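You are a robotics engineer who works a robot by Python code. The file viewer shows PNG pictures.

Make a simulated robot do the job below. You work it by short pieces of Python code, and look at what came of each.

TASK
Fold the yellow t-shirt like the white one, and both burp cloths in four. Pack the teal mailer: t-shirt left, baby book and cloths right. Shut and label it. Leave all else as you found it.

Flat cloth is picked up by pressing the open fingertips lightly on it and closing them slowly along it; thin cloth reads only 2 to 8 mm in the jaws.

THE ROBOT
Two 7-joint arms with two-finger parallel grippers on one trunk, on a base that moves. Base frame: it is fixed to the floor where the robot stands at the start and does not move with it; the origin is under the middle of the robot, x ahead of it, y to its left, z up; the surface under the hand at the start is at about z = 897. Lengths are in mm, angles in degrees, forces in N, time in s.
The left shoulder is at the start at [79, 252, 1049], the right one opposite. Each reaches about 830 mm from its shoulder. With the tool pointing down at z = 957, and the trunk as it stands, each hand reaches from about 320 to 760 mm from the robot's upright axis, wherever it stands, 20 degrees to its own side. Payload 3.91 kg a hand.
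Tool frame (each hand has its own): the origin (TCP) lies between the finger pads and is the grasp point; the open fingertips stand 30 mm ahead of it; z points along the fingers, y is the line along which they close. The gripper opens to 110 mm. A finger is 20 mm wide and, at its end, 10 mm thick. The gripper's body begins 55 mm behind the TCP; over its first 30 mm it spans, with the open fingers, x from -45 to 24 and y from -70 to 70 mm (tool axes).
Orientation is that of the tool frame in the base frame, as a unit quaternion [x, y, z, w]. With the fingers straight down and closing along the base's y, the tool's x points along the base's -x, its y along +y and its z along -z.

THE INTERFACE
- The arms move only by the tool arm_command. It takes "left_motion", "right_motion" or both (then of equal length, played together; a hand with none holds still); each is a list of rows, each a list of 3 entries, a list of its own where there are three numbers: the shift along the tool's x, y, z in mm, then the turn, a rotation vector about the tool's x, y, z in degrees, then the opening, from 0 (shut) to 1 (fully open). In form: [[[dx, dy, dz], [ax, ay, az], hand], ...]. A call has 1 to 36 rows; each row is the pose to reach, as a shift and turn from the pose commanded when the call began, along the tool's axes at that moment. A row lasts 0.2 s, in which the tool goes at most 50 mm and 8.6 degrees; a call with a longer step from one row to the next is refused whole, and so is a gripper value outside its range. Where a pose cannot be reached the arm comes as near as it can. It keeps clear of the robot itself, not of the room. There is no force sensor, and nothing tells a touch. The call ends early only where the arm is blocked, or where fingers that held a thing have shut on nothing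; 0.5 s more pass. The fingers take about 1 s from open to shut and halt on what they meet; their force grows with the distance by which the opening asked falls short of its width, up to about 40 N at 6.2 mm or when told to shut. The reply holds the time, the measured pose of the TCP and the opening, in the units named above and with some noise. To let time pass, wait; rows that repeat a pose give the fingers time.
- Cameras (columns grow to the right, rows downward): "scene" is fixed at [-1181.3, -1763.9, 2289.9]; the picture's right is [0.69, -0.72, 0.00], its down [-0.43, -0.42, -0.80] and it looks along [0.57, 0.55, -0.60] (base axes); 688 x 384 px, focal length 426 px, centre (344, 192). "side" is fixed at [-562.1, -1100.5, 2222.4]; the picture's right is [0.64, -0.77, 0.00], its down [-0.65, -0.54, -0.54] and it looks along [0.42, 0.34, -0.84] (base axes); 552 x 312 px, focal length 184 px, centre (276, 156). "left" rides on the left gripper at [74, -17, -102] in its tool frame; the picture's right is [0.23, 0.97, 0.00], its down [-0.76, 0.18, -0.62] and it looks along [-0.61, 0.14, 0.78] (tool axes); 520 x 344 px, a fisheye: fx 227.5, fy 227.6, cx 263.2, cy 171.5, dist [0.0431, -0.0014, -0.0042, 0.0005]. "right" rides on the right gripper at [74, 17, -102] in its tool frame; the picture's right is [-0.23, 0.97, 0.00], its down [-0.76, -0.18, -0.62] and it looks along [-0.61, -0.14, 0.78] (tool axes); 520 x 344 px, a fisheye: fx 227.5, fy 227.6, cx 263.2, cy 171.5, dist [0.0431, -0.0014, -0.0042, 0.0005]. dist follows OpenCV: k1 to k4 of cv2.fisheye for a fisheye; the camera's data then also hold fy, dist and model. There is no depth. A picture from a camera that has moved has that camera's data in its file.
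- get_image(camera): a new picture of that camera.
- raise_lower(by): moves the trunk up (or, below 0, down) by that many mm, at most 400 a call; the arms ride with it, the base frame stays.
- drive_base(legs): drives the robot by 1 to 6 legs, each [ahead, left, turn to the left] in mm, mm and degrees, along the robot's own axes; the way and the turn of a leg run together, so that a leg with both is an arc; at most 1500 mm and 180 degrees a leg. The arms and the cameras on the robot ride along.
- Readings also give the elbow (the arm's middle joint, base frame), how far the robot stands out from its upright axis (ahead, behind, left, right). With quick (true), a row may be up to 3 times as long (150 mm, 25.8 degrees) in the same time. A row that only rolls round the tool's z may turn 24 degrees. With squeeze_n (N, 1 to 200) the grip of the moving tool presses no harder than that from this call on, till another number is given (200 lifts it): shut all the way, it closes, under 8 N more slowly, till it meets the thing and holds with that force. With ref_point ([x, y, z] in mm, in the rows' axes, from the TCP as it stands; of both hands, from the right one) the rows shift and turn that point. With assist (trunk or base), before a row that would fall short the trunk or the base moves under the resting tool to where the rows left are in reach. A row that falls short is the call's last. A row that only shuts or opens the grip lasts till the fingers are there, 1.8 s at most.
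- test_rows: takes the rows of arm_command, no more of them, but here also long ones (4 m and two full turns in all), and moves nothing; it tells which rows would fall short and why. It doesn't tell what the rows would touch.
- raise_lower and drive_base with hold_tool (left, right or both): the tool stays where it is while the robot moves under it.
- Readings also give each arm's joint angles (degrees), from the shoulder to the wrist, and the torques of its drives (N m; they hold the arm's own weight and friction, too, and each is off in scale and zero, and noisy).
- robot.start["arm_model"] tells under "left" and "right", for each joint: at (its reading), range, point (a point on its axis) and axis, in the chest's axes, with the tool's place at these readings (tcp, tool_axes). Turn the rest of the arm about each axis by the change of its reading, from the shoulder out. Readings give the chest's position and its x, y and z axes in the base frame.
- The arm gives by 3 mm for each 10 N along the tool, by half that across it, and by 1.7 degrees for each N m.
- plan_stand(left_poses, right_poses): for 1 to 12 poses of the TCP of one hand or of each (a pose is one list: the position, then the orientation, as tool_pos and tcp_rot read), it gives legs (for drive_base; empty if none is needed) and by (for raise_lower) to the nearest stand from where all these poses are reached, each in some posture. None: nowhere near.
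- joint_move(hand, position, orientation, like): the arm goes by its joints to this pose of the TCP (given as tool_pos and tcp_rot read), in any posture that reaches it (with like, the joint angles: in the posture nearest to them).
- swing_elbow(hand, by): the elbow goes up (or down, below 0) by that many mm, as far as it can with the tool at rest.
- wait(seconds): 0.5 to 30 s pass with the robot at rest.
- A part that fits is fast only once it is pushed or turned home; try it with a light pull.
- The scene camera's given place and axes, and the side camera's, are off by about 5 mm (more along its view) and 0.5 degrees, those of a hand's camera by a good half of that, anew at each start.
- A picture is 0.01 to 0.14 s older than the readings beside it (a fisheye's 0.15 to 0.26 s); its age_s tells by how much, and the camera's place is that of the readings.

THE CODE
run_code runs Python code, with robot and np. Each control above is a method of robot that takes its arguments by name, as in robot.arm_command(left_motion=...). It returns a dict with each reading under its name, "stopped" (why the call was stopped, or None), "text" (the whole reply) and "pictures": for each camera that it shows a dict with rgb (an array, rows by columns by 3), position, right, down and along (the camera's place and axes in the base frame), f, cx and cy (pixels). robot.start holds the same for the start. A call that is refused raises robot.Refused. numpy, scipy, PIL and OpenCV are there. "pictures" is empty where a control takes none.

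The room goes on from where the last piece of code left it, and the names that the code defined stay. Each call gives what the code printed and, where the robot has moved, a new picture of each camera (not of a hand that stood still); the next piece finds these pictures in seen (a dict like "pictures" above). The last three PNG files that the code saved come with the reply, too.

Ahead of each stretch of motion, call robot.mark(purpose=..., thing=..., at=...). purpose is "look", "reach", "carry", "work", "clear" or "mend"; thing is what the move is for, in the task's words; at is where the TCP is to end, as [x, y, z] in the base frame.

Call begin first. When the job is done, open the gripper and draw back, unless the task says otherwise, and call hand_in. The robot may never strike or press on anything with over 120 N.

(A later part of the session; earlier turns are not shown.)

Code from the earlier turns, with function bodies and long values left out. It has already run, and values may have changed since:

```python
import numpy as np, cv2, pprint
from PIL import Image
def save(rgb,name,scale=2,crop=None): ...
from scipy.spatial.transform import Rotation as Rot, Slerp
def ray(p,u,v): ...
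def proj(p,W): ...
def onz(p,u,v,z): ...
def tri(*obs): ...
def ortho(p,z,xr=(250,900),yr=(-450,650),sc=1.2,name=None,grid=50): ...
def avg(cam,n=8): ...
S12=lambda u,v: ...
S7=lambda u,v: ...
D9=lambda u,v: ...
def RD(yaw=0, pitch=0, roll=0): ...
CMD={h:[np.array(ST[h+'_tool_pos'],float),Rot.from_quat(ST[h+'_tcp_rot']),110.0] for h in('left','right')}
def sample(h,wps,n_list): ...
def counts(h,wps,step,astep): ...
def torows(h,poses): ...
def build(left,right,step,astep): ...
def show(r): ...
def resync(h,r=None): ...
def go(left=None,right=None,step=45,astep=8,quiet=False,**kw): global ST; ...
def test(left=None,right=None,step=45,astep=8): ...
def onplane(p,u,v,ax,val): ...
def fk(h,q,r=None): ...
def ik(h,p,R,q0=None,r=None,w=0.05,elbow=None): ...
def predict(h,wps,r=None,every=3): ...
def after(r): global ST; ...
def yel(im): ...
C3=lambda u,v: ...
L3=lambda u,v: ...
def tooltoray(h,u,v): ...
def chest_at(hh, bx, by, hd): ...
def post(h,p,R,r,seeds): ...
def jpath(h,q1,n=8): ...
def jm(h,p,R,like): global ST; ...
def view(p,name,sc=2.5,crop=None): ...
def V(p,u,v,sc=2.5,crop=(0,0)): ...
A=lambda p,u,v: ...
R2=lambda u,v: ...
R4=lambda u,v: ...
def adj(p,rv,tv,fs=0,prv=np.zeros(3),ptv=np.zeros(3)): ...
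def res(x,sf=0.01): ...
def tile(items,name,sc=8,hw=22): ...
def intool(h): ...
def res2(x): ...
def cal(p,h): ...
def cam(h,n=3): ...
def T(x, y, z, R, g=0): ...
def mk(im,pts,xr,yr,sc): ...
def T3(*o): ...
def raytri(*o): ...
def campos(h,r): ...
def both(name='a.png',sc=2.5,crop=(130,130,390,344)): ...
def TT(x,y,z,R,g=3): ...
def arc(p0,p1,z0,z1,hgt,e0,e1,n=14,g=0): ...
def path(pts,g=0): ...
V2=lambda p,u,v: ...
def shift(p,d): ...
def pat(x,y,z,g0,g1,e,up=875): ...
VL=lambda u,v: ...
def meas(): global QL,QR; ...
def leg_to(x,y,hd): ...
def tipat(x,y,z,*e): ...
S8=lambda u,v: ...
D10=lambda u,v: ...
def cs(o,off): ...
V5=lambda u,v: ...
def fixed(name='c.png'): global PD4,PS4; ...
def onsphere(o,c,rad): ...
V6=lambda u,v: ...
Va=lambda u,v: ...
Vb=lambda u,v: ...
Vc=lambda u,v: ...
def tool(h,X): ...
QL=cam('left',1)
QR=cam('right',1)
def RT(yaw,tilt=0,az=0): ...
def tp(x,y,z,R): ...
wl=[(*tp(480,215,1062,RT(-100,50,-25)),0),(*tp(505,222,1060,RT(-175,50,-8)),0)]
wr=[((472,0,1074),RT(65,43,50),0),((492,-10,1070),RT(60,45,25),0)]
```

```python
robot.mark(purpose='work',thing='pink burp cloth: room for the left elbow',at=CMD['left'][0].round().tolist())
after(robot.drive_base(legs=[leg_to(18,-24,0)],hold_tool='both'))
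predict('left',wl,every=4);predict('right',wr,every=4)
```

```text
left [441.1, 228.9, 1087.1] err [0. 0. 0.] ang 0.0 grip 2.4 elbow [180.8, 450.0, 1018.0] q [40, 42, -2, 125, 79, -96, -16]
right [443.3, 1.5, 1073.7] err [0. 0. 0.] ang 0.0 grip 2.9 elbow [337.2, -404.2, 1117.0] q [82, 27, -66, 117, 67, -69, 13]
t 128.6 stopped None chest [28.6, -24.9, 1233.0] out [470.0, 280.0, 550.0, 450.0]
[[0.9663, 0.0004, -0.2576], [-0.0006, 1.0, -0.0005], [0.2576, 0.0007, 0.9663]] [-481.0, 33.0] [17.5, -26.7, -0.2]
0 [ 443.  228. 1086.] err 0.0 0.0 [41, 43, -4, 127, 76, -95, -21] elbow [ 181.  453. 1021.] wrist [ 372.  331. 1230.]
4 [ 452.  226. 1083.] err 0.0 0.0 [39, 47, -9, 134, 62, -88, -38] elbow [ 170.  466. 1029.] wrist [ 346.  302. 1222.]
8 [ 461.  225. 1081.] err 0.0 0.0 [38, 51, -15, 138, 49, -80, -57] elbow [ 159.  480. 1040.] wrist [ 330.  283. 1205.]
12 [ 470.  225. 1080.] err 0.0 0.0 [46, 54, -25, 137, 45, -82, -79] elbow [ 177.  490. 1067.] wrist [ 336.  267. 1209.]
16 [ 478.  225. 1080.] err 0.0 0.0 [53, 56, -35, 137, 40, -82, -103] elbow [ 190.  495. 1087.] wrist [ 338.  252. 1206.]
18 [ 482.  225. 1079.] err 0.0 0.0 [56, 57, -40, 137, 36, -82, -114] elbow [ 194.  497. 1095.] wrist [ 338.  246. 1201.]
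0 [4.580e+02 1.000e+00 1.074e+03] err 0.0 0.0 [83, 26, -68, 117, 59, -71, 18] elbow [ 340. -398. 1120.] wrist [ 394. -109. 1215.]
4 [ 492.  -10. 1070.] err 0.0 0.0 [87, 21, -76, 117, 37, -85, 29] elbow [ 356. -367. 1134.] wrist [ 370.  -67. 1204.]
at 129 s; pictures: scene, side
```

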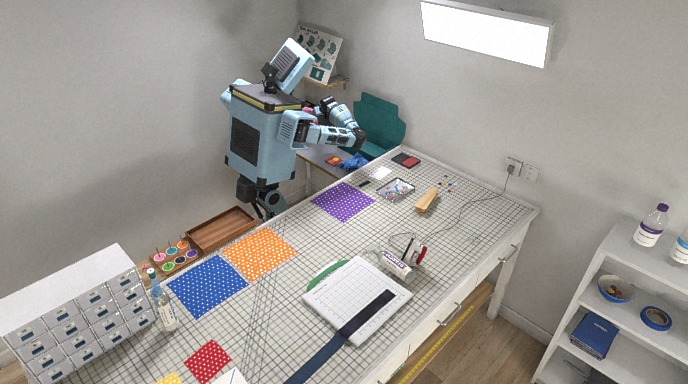

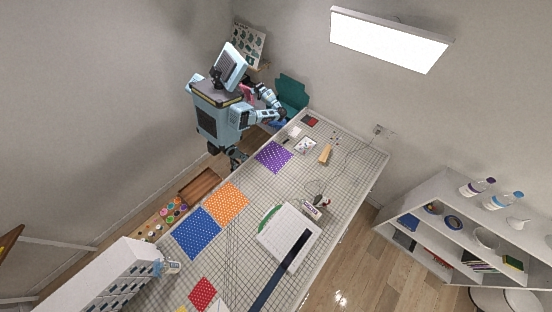

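```python
r=robot.swing_elbow(hand='left',by=-55);ST=r;show(r)
wl=[(*tp(485,212,1060,RT(-100,55,-20)),0),(*tp(510,220,1056,RT(-175,56,-8)),0)]
wr=[((476,0,1072),RT(65,43,50),0),((497,-10,1066),RT(60,45,25),0)]
predict('left',wl,every=4)
robot.mark(purpose='work',thing='pink burp cloth: unwind and draw taut',at=wl[-1][0].round().tolist())
go(left=wl[:1],right=wr[:1])
if ST['left_elbow'][1]<450: go(left=wl[1:],right=wr[1:])
```

```text
left [441.3, 228.3, 1087.5] err [ 0.2 -0.6  0.4] ang 0.2 grip 2.4 elbow [204.1, 381.1, 977.9] q [41, 27, 6, 125, 71, -112, -21]
right [443.4, 0.6, 1073.7] err [ 0.1 -0.9  0. ] ang 0.1 grip 2.9 elbow [336.0, -405.0, 1117.0] q [82, 27, -66, 117, 67, -69, 13]
t 131.6 stopped None chest [28.0, -25.9, 1233.5] out [470.0, 280.0, 480.0, 450.0]
0 [ 444.  228. 1086.] err 0.0 0.0 [40, 29, 5, 127, 68, -109, -26] elbow [199. 388. 979.] wrist [ 370.  329. 1229.]
4 [ 454.  224. 1081.] err 0.0 0.0 [36, 34, -2, 136, 51, -97, -46] elbow [174. 411. 980.] wrist [ 337.  292. 1214.]
8 [ 464.  221. 1077.] err 0.0 0.0 [31, 40, -9, 140, 37, -83, -65] elbow [148. 436. 989.] wrist [ 318.  271. 1187.]
12 [ 473.  222. 1075.] err 0.0 0.0 [37, 47, -19, 139, 34, -82, -85] elbow [ 162.  464. 1024.] wrist [ 325.  260. 1188.]
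16 [ 481.  223. 1074.] err 0.0 0.0 [43, 53, -29, 138, 30, -79, -106] elbow [ 172.  482. 1053.] wrist [ 328.  249. 1183.]
18 [ 485.  223. 1073.] err 0.0 0.0 [46, 55, -34, 138, 27, -78, -117] elbow [ 176.  488. 1065.] wrist [ 329.  245. 1179.]
left [461.5, 219.4, 1078.0] err [-0.4 -1.   0.8] ang 0.2 grip 2.4 elbow [146.1, 459.0, 1010.1] q [32, 46, -12, 140, 39, -79, -53]
right [476.4, -0.5, 1072.6] err [ 0.4 -0.5  0.6] ang 0.2 grip 2.9 elbow [344.0, -391.9, 1123.1] q [83, 25, -70, 116, 52, -72, 21]
t 133.6 stopped None chest [28.0, -25.8, 1233.5] out [490.0, 280.0, 560.0, 440.0]
at 134 s; pictures: scene, right, left, side
```

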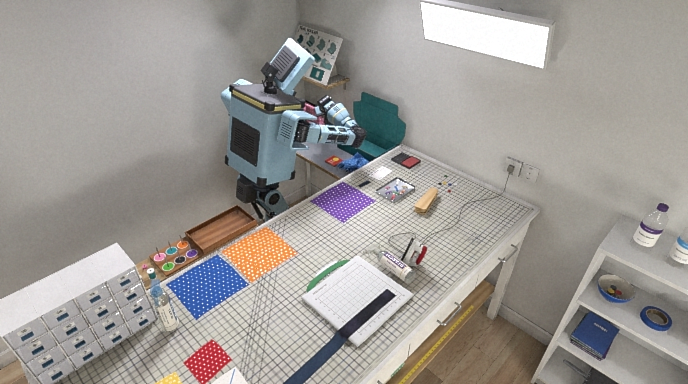

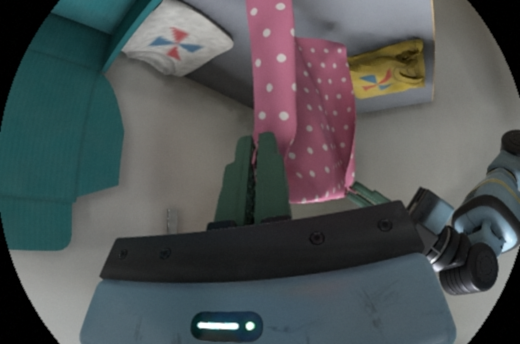

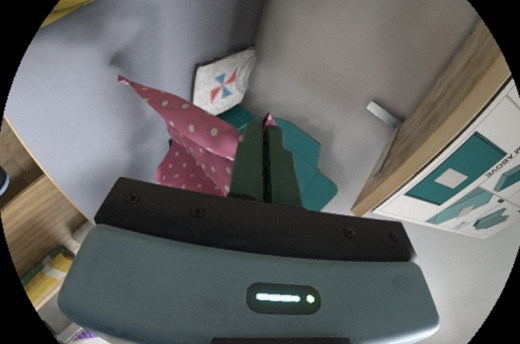

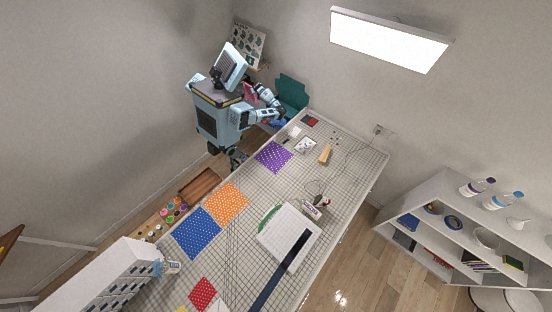

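```python
QL=cam('left',1);QR=cam('right',1);view(QL,'a.png',2.2);view(QR,'b.png',2.2);fixed()
```

```text
at 134 s; pictures: a.png, b.png, c.png
```

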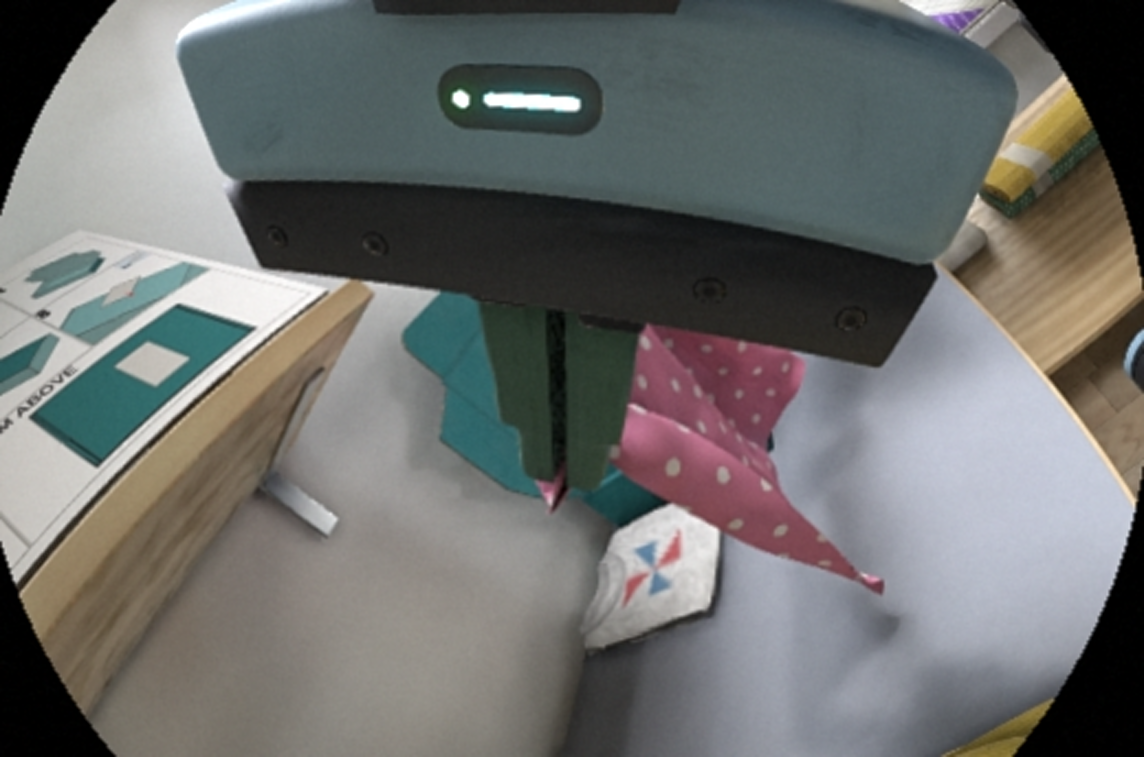

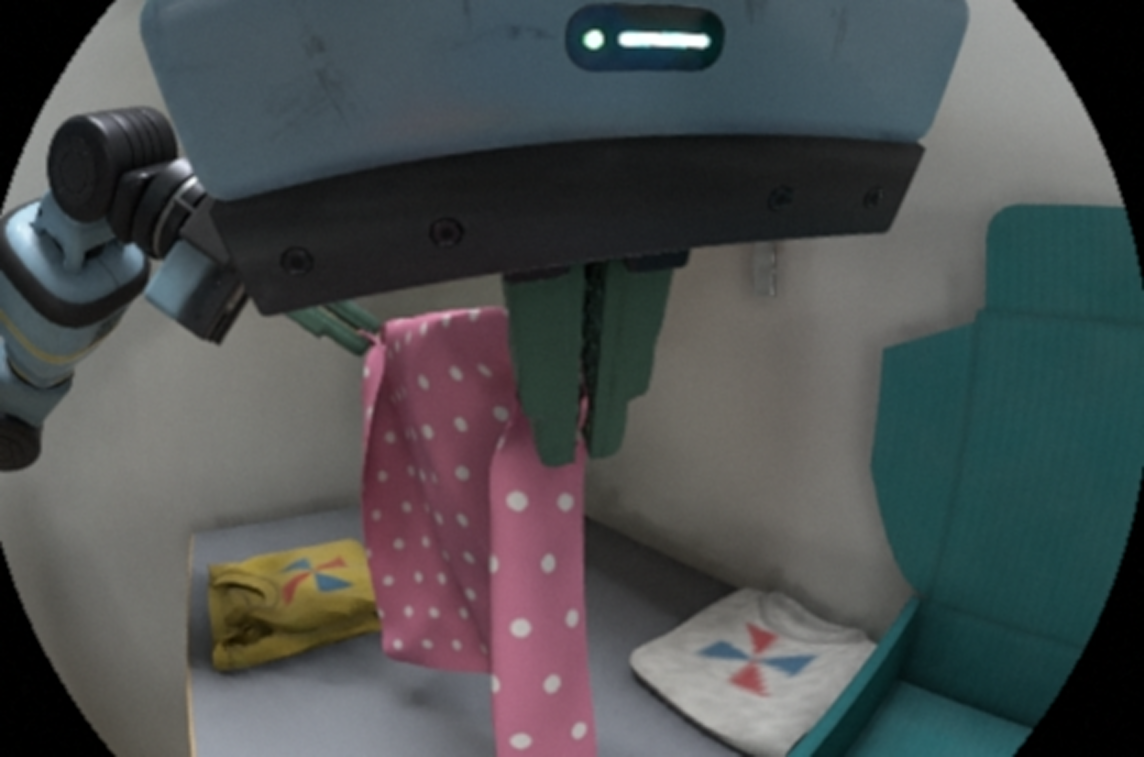

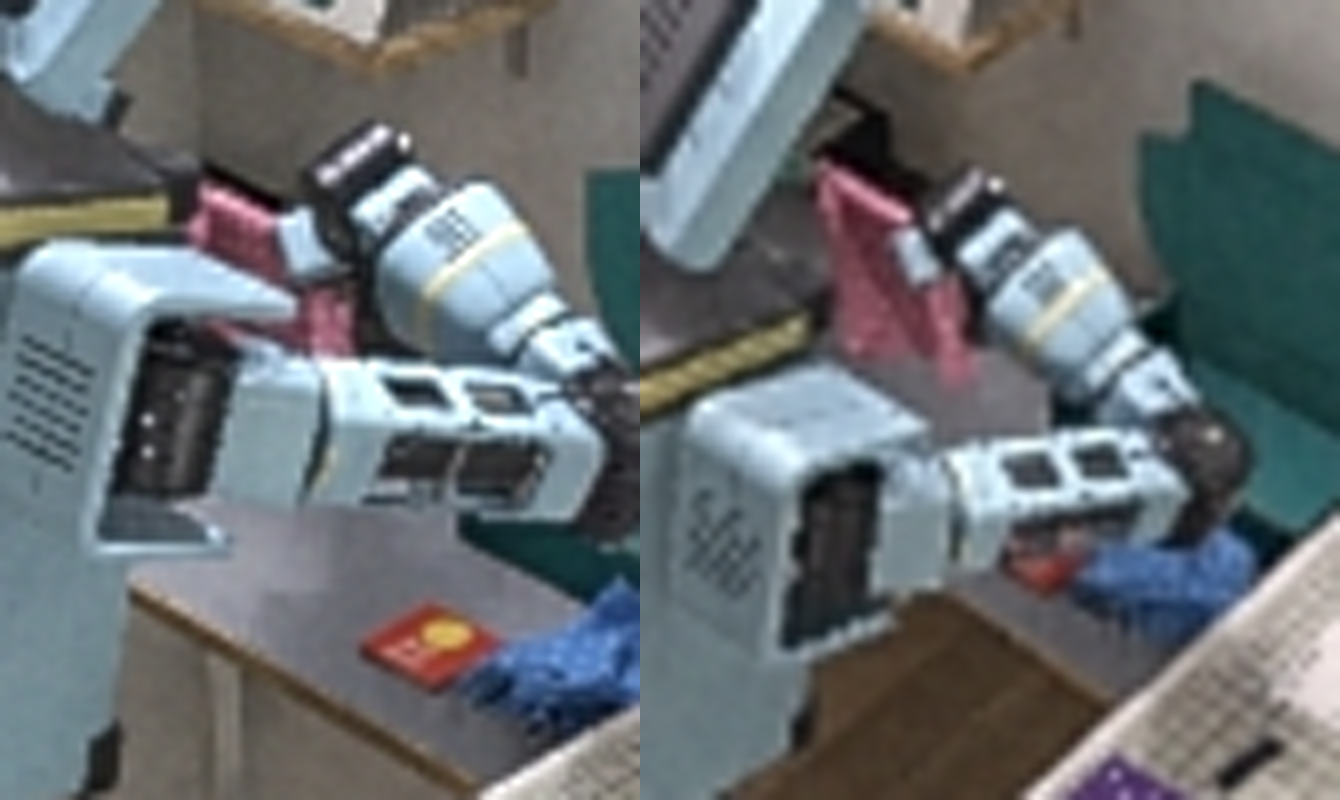

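```python
yl,yr=200,-22
wl=[(*tp(535,yl+5,1050,RT(-105,55,-20)),0),(*tp(560,yl,1025,RT(-108,52,-20)),0),(*tp(520,yl,975,RT(-110,48,-20)),0),(*tp(450,yl,915,RT(-110,42,-20)),0),(*tp(385,yl,865,RT(-110,36,-20)),0),(*tp(345,yl,838,RT(-110,30,-20)),0)]
wr=[((527,yr+5,1064),RT(65,43,45),0),((550,yr,1040),RT(65,42,45),0),((510,yr,992),RT(65,40,45),0),((440,yr,934),RT(65,36,45),0),((376,yr,890),RT(65,30,45),0),((338,yr,866),RT(65,24,45),0)]
predict('left',wl,every=2);predict('right',wr,every=4);test(left=wl,right=wr)
```

```text
0 [ 487.  217. 1072.] err 0.0 0.0 [35, 44, -15, 135, 38, -77, -57] elbow [ 160.  452. 1009.] wrist [ 341.  270. 1181.]
2 [ 538.  208. 1043.] err 0.0 0.0 [42, 40, -23, 123, 36, -74, -66] elbow [ 192.  433. 1009.] wrist [ 397.  259. 1160.]
4 [499. 208. 995.] err 0.0 0.0 [34, 43, -24, 127, 34, -73, -65] elbow [ 155.  445. 1000.] wrist [ 366.  256. 1122.]
6 [431. 207. 937.] err 0.0 0.0 [21, 47, -25, 134, 28, -72, -61] elbow [100. 459. 995.] wrist [ 312.  250. 1078.]
8 [368. 206. 889.] err 0.0 0.0 [10, 49, -26, 138, 22, -72, -58] elbow [ 55. 468. 997.] wrist [ 264.  244. 1043.]
10 [331. 205. 864.] err 0.0 0.0 [6, 49, -28, 139, 21, -75, -57] elbow [ 39. 469. 999.] wrist [ 242.  238. 1028.]
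0 [ 502.   -8. 1068.] err 0.0 0.0 [84, 25, -70, 112, 52, -71, 17] elbow [ 344. -393. 1125.] wrist [ 414. -104. 1207.]
4 [510. -22. 992.] err 0.0 0.0 [78, 26, -74, 109, 46, -66, 15] elbow [ 329. -399. 1095.] wrist [ 424. -108. 1138.]
8 [408. -22. 912.] err 0.0 0.0 [68, 27, -82, 119, 34, -73, 25] elbow [ 300. -401. 1048.] wrist [ 335.  -95. 1071.]
10 [338. -22. 866.] err 0.0 0.0 [64, 24, -87, 122, 32, -82, 30] elbow [ 287. -385. 1021.] wrist [ 283.  -77. 1040.]
12 rows: every row is in reach
at 134 s; pictures: scene, side
```

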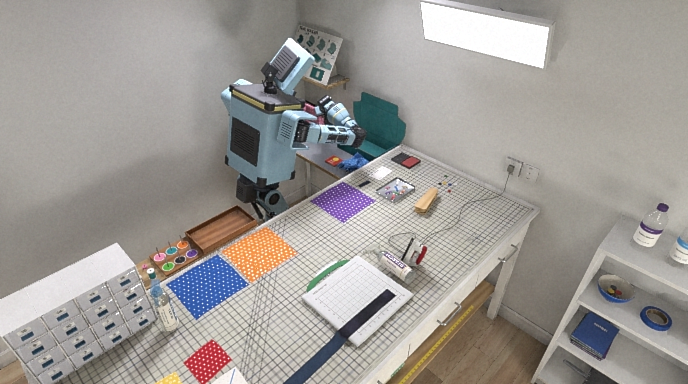

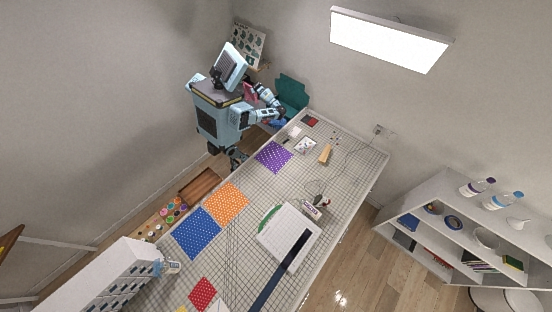

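```python
robot.mark(purpose='work',thing='pink burp cloth: lay out flat',at=wl[-1][0].round().tolist())
go(left=wl[:2],right=wr[:2],step=30)
r=robot.swing_elbow(hand='left',by=-55);ST=r;show(r)
view(cam('left',1),'c.png',2)
go(left=wl[2:],right=wr[2:],step=30)
QL=cam('left',1);QR=cam('right',1);view(QL,'a.png',2.2);view(QR,'b.png',2.2)
```

```text
left [538.1, 206.7, 1043.9] err [ 0.3 -1.4  0.4] ang 0.3 grip 2.4 elbow [193.0, 433.1, 1009.1] q [42, 40, -23, 123, 37, -74, -66]
right [550.5, -23.3, 1039.6] err [ 0.5 -1.3 -0.4] ang 0.2 grip 2.9 elbow [343.1, -392.0, 1118.0] q [83, 25, -70, 103, 52, -66, 10]
t 135.6 stopped None chest [28.9, -26.3, 1232.7] out [560.0, 280.0, 540.0, 440.0]
left [536.9, 207.2, 1043.3] err [-0.9 -0.9 -0.2] ang 0.2 grip 2.4 elbow [188.0, 353.9, 953.0] q [36, 23, -9, 124, 30, -85, -82]
right [550.0, -22.2, 1039.7] err [ 0.  -0.2 -0.3] ang 0.2 grip 2.9 elbow [343.1, -391.1, 1118.1] q [83, 25, -70, 103, 52, -66, 10]
t 136.9 stopped None chest [28.6, -25.8, 1233.1] out [560.0, 280.0, 450.0, 440.0]
left [329.7, 203.8, 864.5] err [-1.2 -1.3  0.5] ang 0.2 grip 2.4 elbow [-18.8, 378.1, 937.8] q [-4, 28, -12, 140, 18, -83, -80]
right [337.4, -22.8, 866.5] err [-0.6 -0.8  0.5] ang 0.3 grip 2.9 elbow [287.9, -384.9, 1022.1] q [64, 24, -88, 122, 32, -82, 31]
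t 140.5 stopped None chest [28.2, -25.9, 1232.9] out [360.0, 280.0, 470.0, 420.0]
at 140 s; pictures: scene, right, left, side, c.png, a.png, b.png
```

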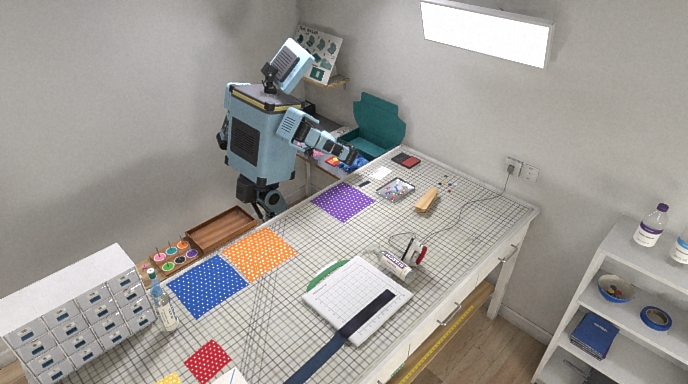

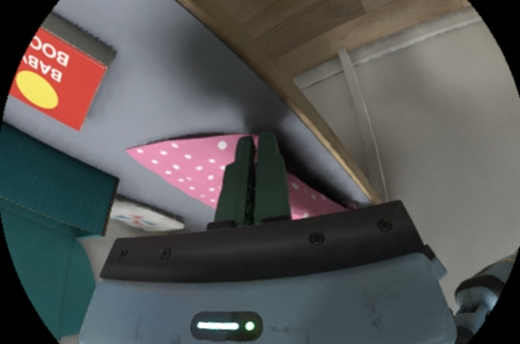

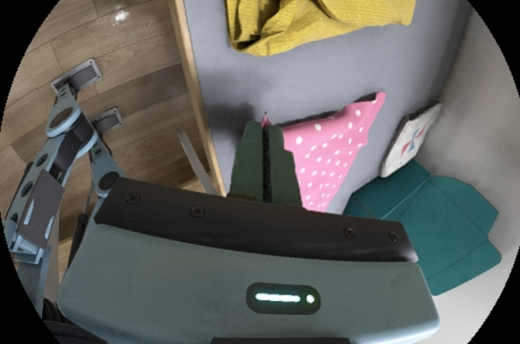

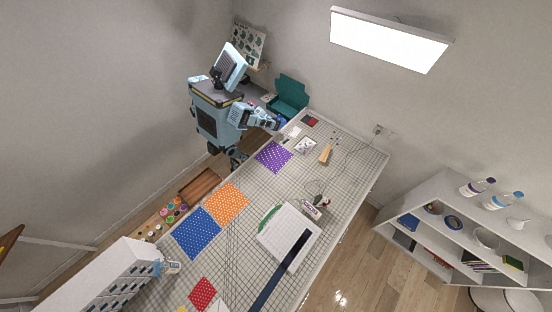

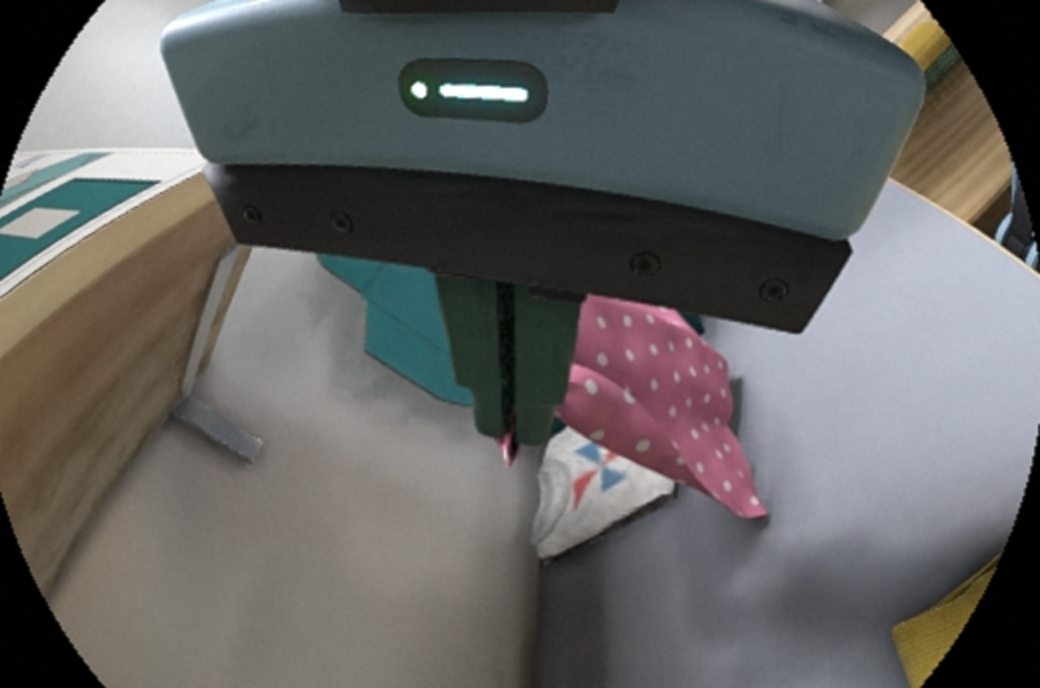

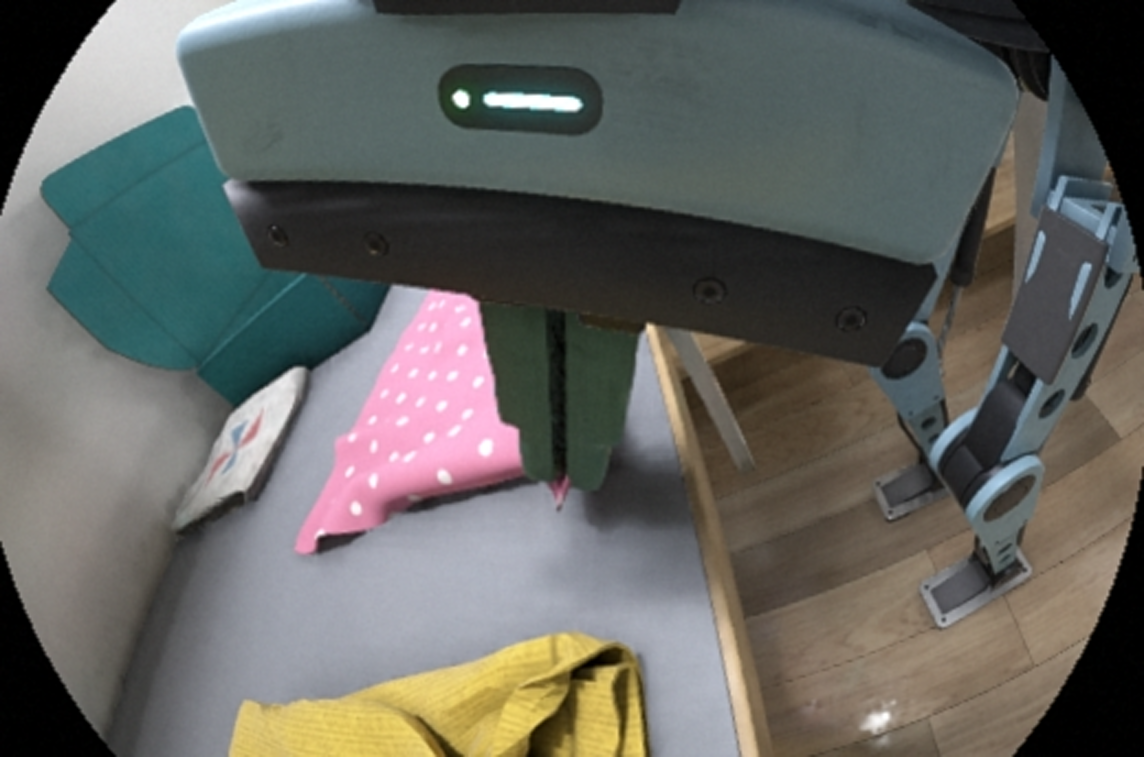

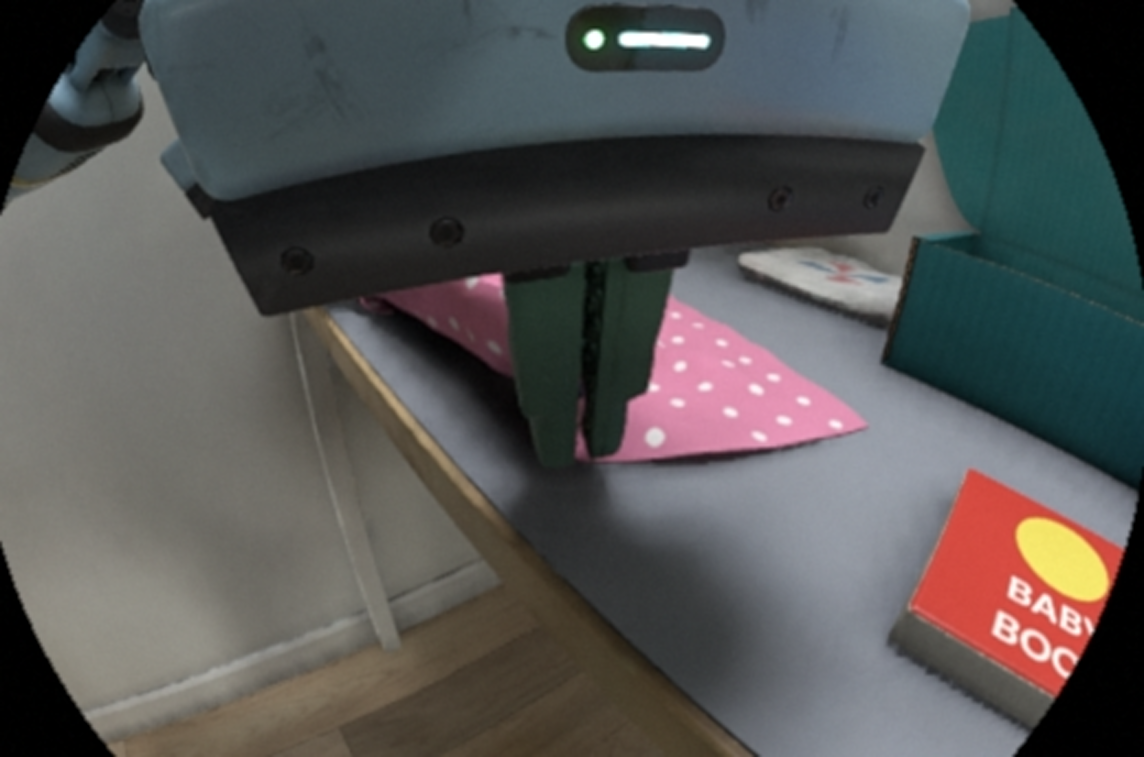

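```python
Rl=RT(-110,28,-20);Rr=RT(65,22,45)
wl=[(*tp(342,202,829,Rl),0,1),(*tp(341,203,832,Rl),24,3),(*tp(330,218,845,Rl),26,2),(*tp(370,200,930,RT(-45,22,-25)),28)]
wr=[((335,-23,862),Rr,0,1),((334,-24,864),Rr,24,3),((324,-40,880),Rr,26,2),((370,-30,965),RT(30,20,30),28)]
robot.mark(purpose='clear',thing='pink burp cloth',at=wl[-1][0].round().tolist())
go(left=wl,right=wr)
QL=cam('left',2);QR=cam('right',2)
a=ortho(QL,817,(290,600),(-90,270),2.2,grid=25);b=ortho(QR,825,(290,600),(-90,270),2.2,grid=25);Image.fromarray(np.hstack([a,b])).save('c.png')
```

```text
left [359.5, 204.2, 958.4] err [-0.3 -0.5  0.6] ang 0.4 grip 26.7 elbow [105.1, 361.0, 928.0] q [20, 25, -10, 142, 33, -115, -10]
right [370.5, -31.4, 965.3] err [ 0.5 -1.4  0.3] ang 0.3 grip 26.7 elbow [310.1, -353.0, 1036.0] q [67, 18, -71, 124, 43, -104, 58]
t 143.9 stopped None chest [28.0, -26.0, 1233.6] out [380.0, 280.0, 450.0, 400.0]
at 144 s; pictures: scene, right, left, side, c.png
```

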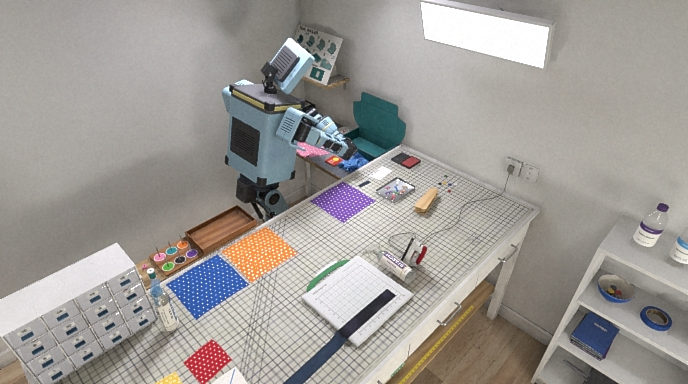

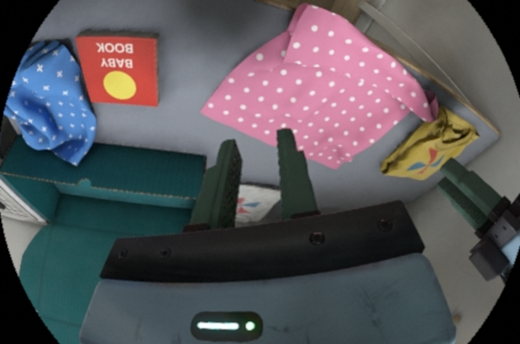

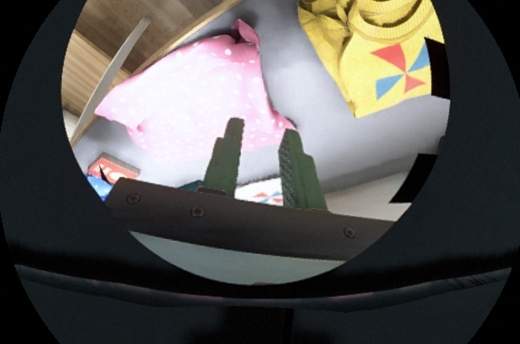

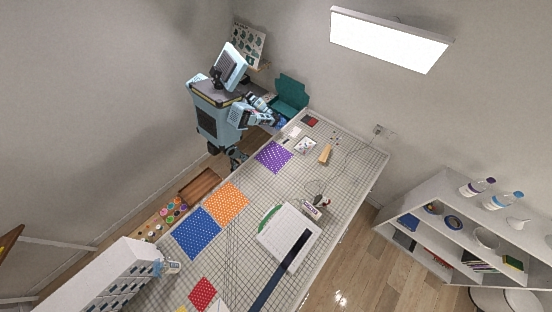

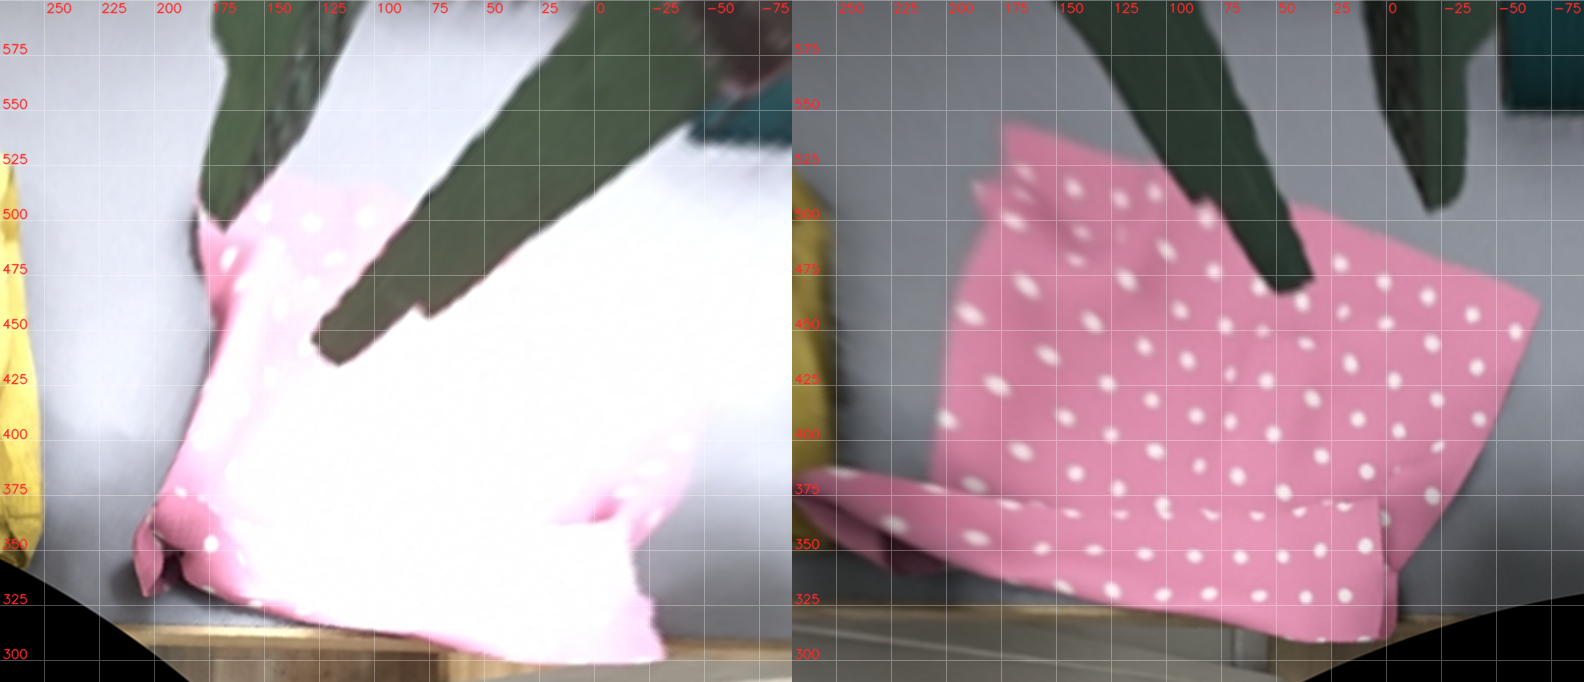

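```python
robot.mark(purpose='reach',thing='pink burp cloth near left corner',at=[410,185,925])
go(left=[((410,185,925),RD(-30,18),28)])
QL=cam('left',2);QR=cam('right',3)
view(QL,'a.png',3.5,(140,130,460,344));view(QR,'b.png',4,(60,150,340,344))
ortho(QL,817,(290,600),(-90,270),3,grid=25,name='c.png');print(QL['position'],QR['position'])
```

```text
left [409.7, 184.0, 925.3] err [-0.3 -1.   0.3] ang 0.3 grip 26.7 elbow [146.9, 363.1, 939.9] q [29, 26, -19, 128, 34, -110, 8]
right [370.0, -30.9, 965.4] err [ 0.  -0.9  0.4] ang 0.2 grip 26.7 elbow [309.9, -351.9, 1035.1] q [67, 18, -71, 124, 43, -104, 58]
t 144.8 stopped None chest [28.1, -26.1, 1233.2] out [420.0, 280.0, 460.0, 400.0]
[ 312.3386815   219.98819422 1001.6793185 ] [ 267.77843662  -65.57896732 1032.28311057]
at 145 s; pictures: scene, left, side, a.png, b.png, c.png
```

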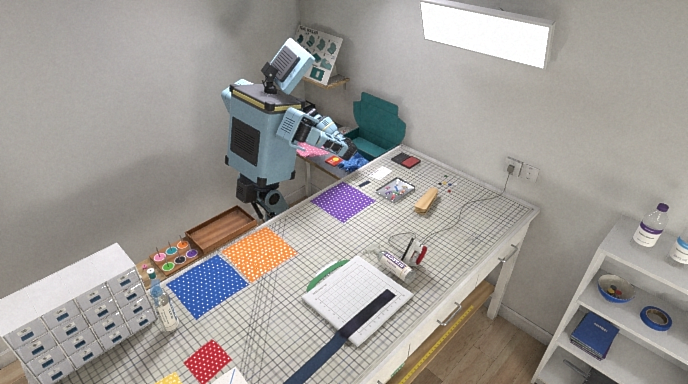

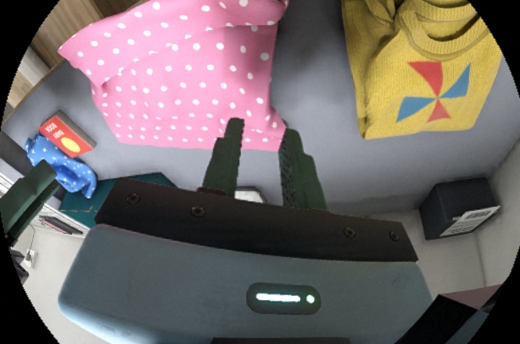

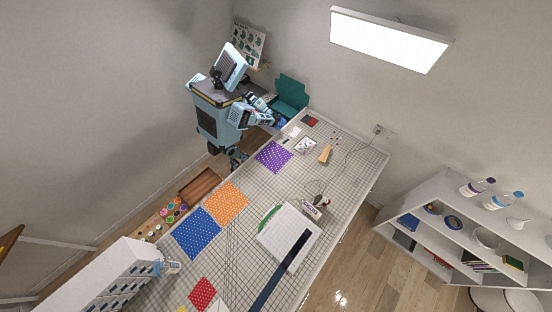

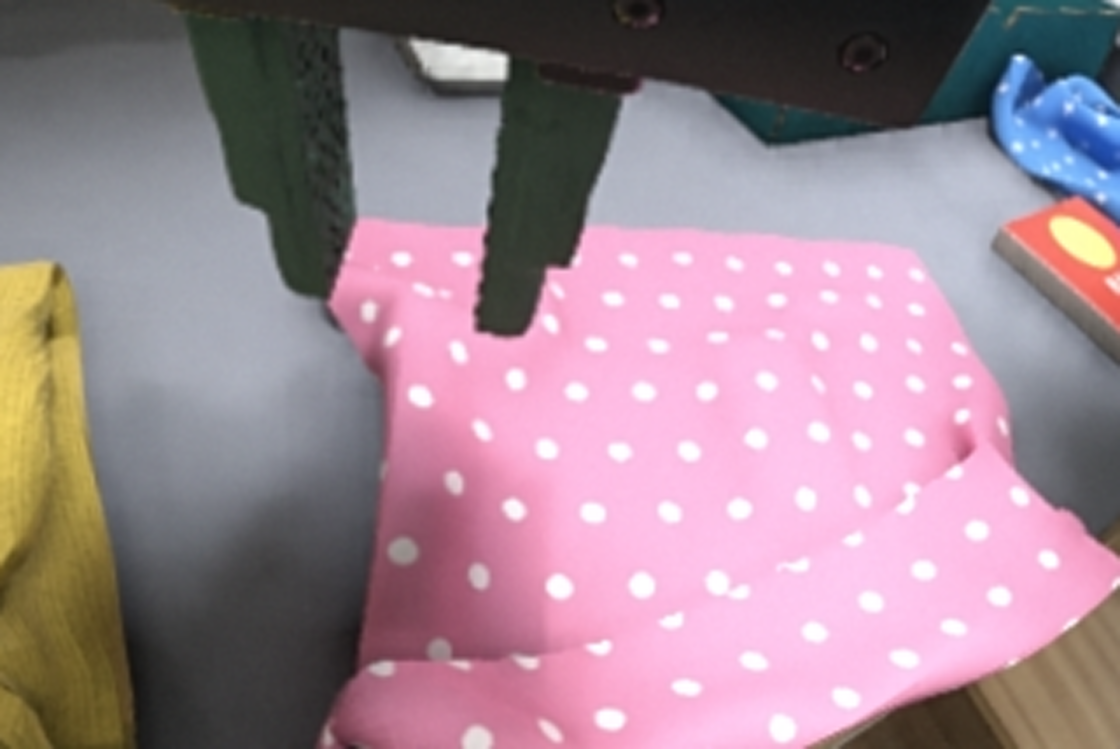

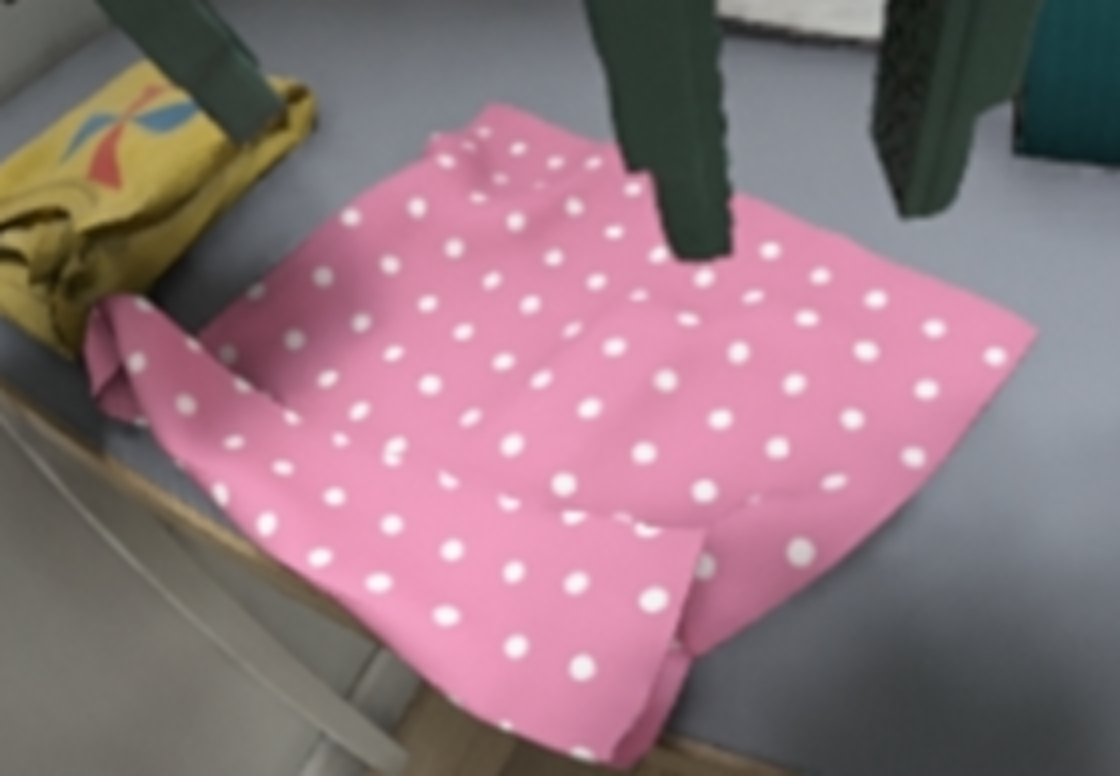

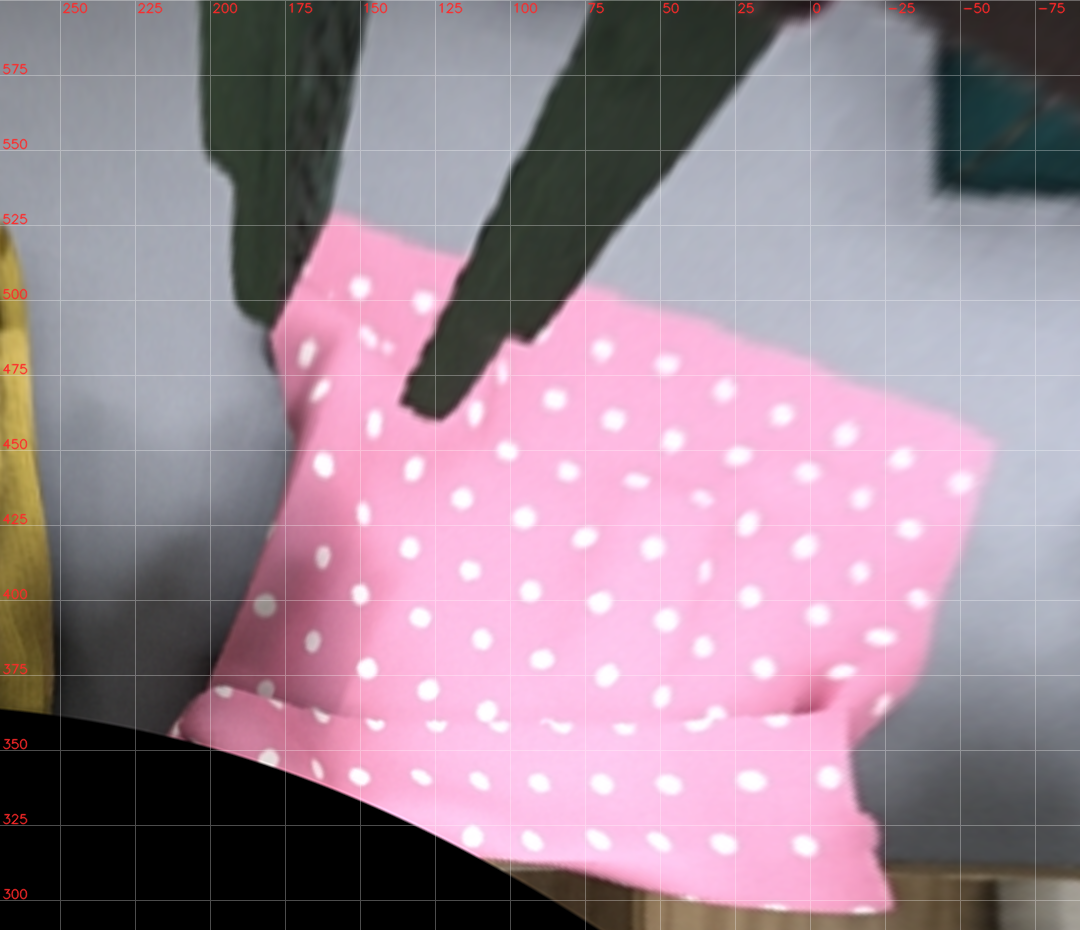

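```python
Rl=RD(-109,14);Rr=RD(71,14)
wl=[(T(512,149,848,Rl),Rl,26)];wr=[(T(457,-51,855,Rr),Rr,26)]
predict('left',wl,every=4);predict('right',wr,every=4)
robot.mark(purpose='reach',thing='pink burp cloth far corners',at=wl[-1][0].round().tolist())
go(left=wl,right=wr)
QL=cam('left',2);QR=cam('right',2)
a=ortho(QL,816,(450,570),(90,220),5,grid=10);b=ortho(QR,825,(390,510),(-110,20),5,grid=10);Image.fromarray(np.hstack([a,b])).save('c.png');print(QL['position'],QR['position'])
```

```text
0 [420. 182. 920.] err 0.0 0.0 [30, 27, -20, 125, 37, -107, 0] elbow [155. 368. 946.] wrist [ 374.  217. 1101.]
4 [462. 170. 902.] err 0.0 0.0 [40, 28, -27, 109, 48, -102, -31] elbow [200. 372. 969.] wrist [ 442.  219. 1085.]
8 [504. 159. 884.] err 0.0 0.0 [52, 26, -35, 91, 55, -101, -64] elbow [252. 355. 997.] wrist [ 512.  205. 1068.]
9 [514. 156. 879.] err 0.0 0.0 [55, 24, -38, 86, 56, -101, -73] elbow [ 265.  347. 1005.] wrist [ 529.  199. 1064.]
0 [384. -35. 952.] err 0.0 0.0 [67, 20, -71, 121, 45, -99, 49] elbow [ 309. -364. 1039.] wrist [ 334.  -71. 1132.]
4 [441. -53. 900.] err 0.0 0.0 [70, 24, -74, 105, 56, -84, 10] elbow [ 311. -385. 1053.] wrist [ 418.  -97. 1083.]
5 [455. -58. 886.] err 0.0 0.0 [71, 23, -74, 100, 59, -82, 0] elbow [ 314. -383. 1056.] wrist [ 440. -101. 1071.]
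left [513.7, 155.5, 879.5] err [-0.7 -0.4  0.1] ang 0.3 grip 26.7 elbow [269.9, 361.9, 1019.0] q [58, 28, -44, 86, 61, -98, -71]
right [455.1, -59.2, 886.6] err [ 0.5 -1.3  0.2] ang 0.3 grip 26.7 elbow [315.0, -384.1, 1056.9] q [71, 24, -74, 100, 60, -81, 0]
t 147.2 stopped None chest [28.3, -26.1, 1233.4] out [560.0, 280.0, 470.0, 430.0]
[529.29658384 254.1181263  962.1204994 ] [ 404.06194044 -146.61414099  963.36294205]
at 147 s; pictures: scene, right, left, side, c.png
```

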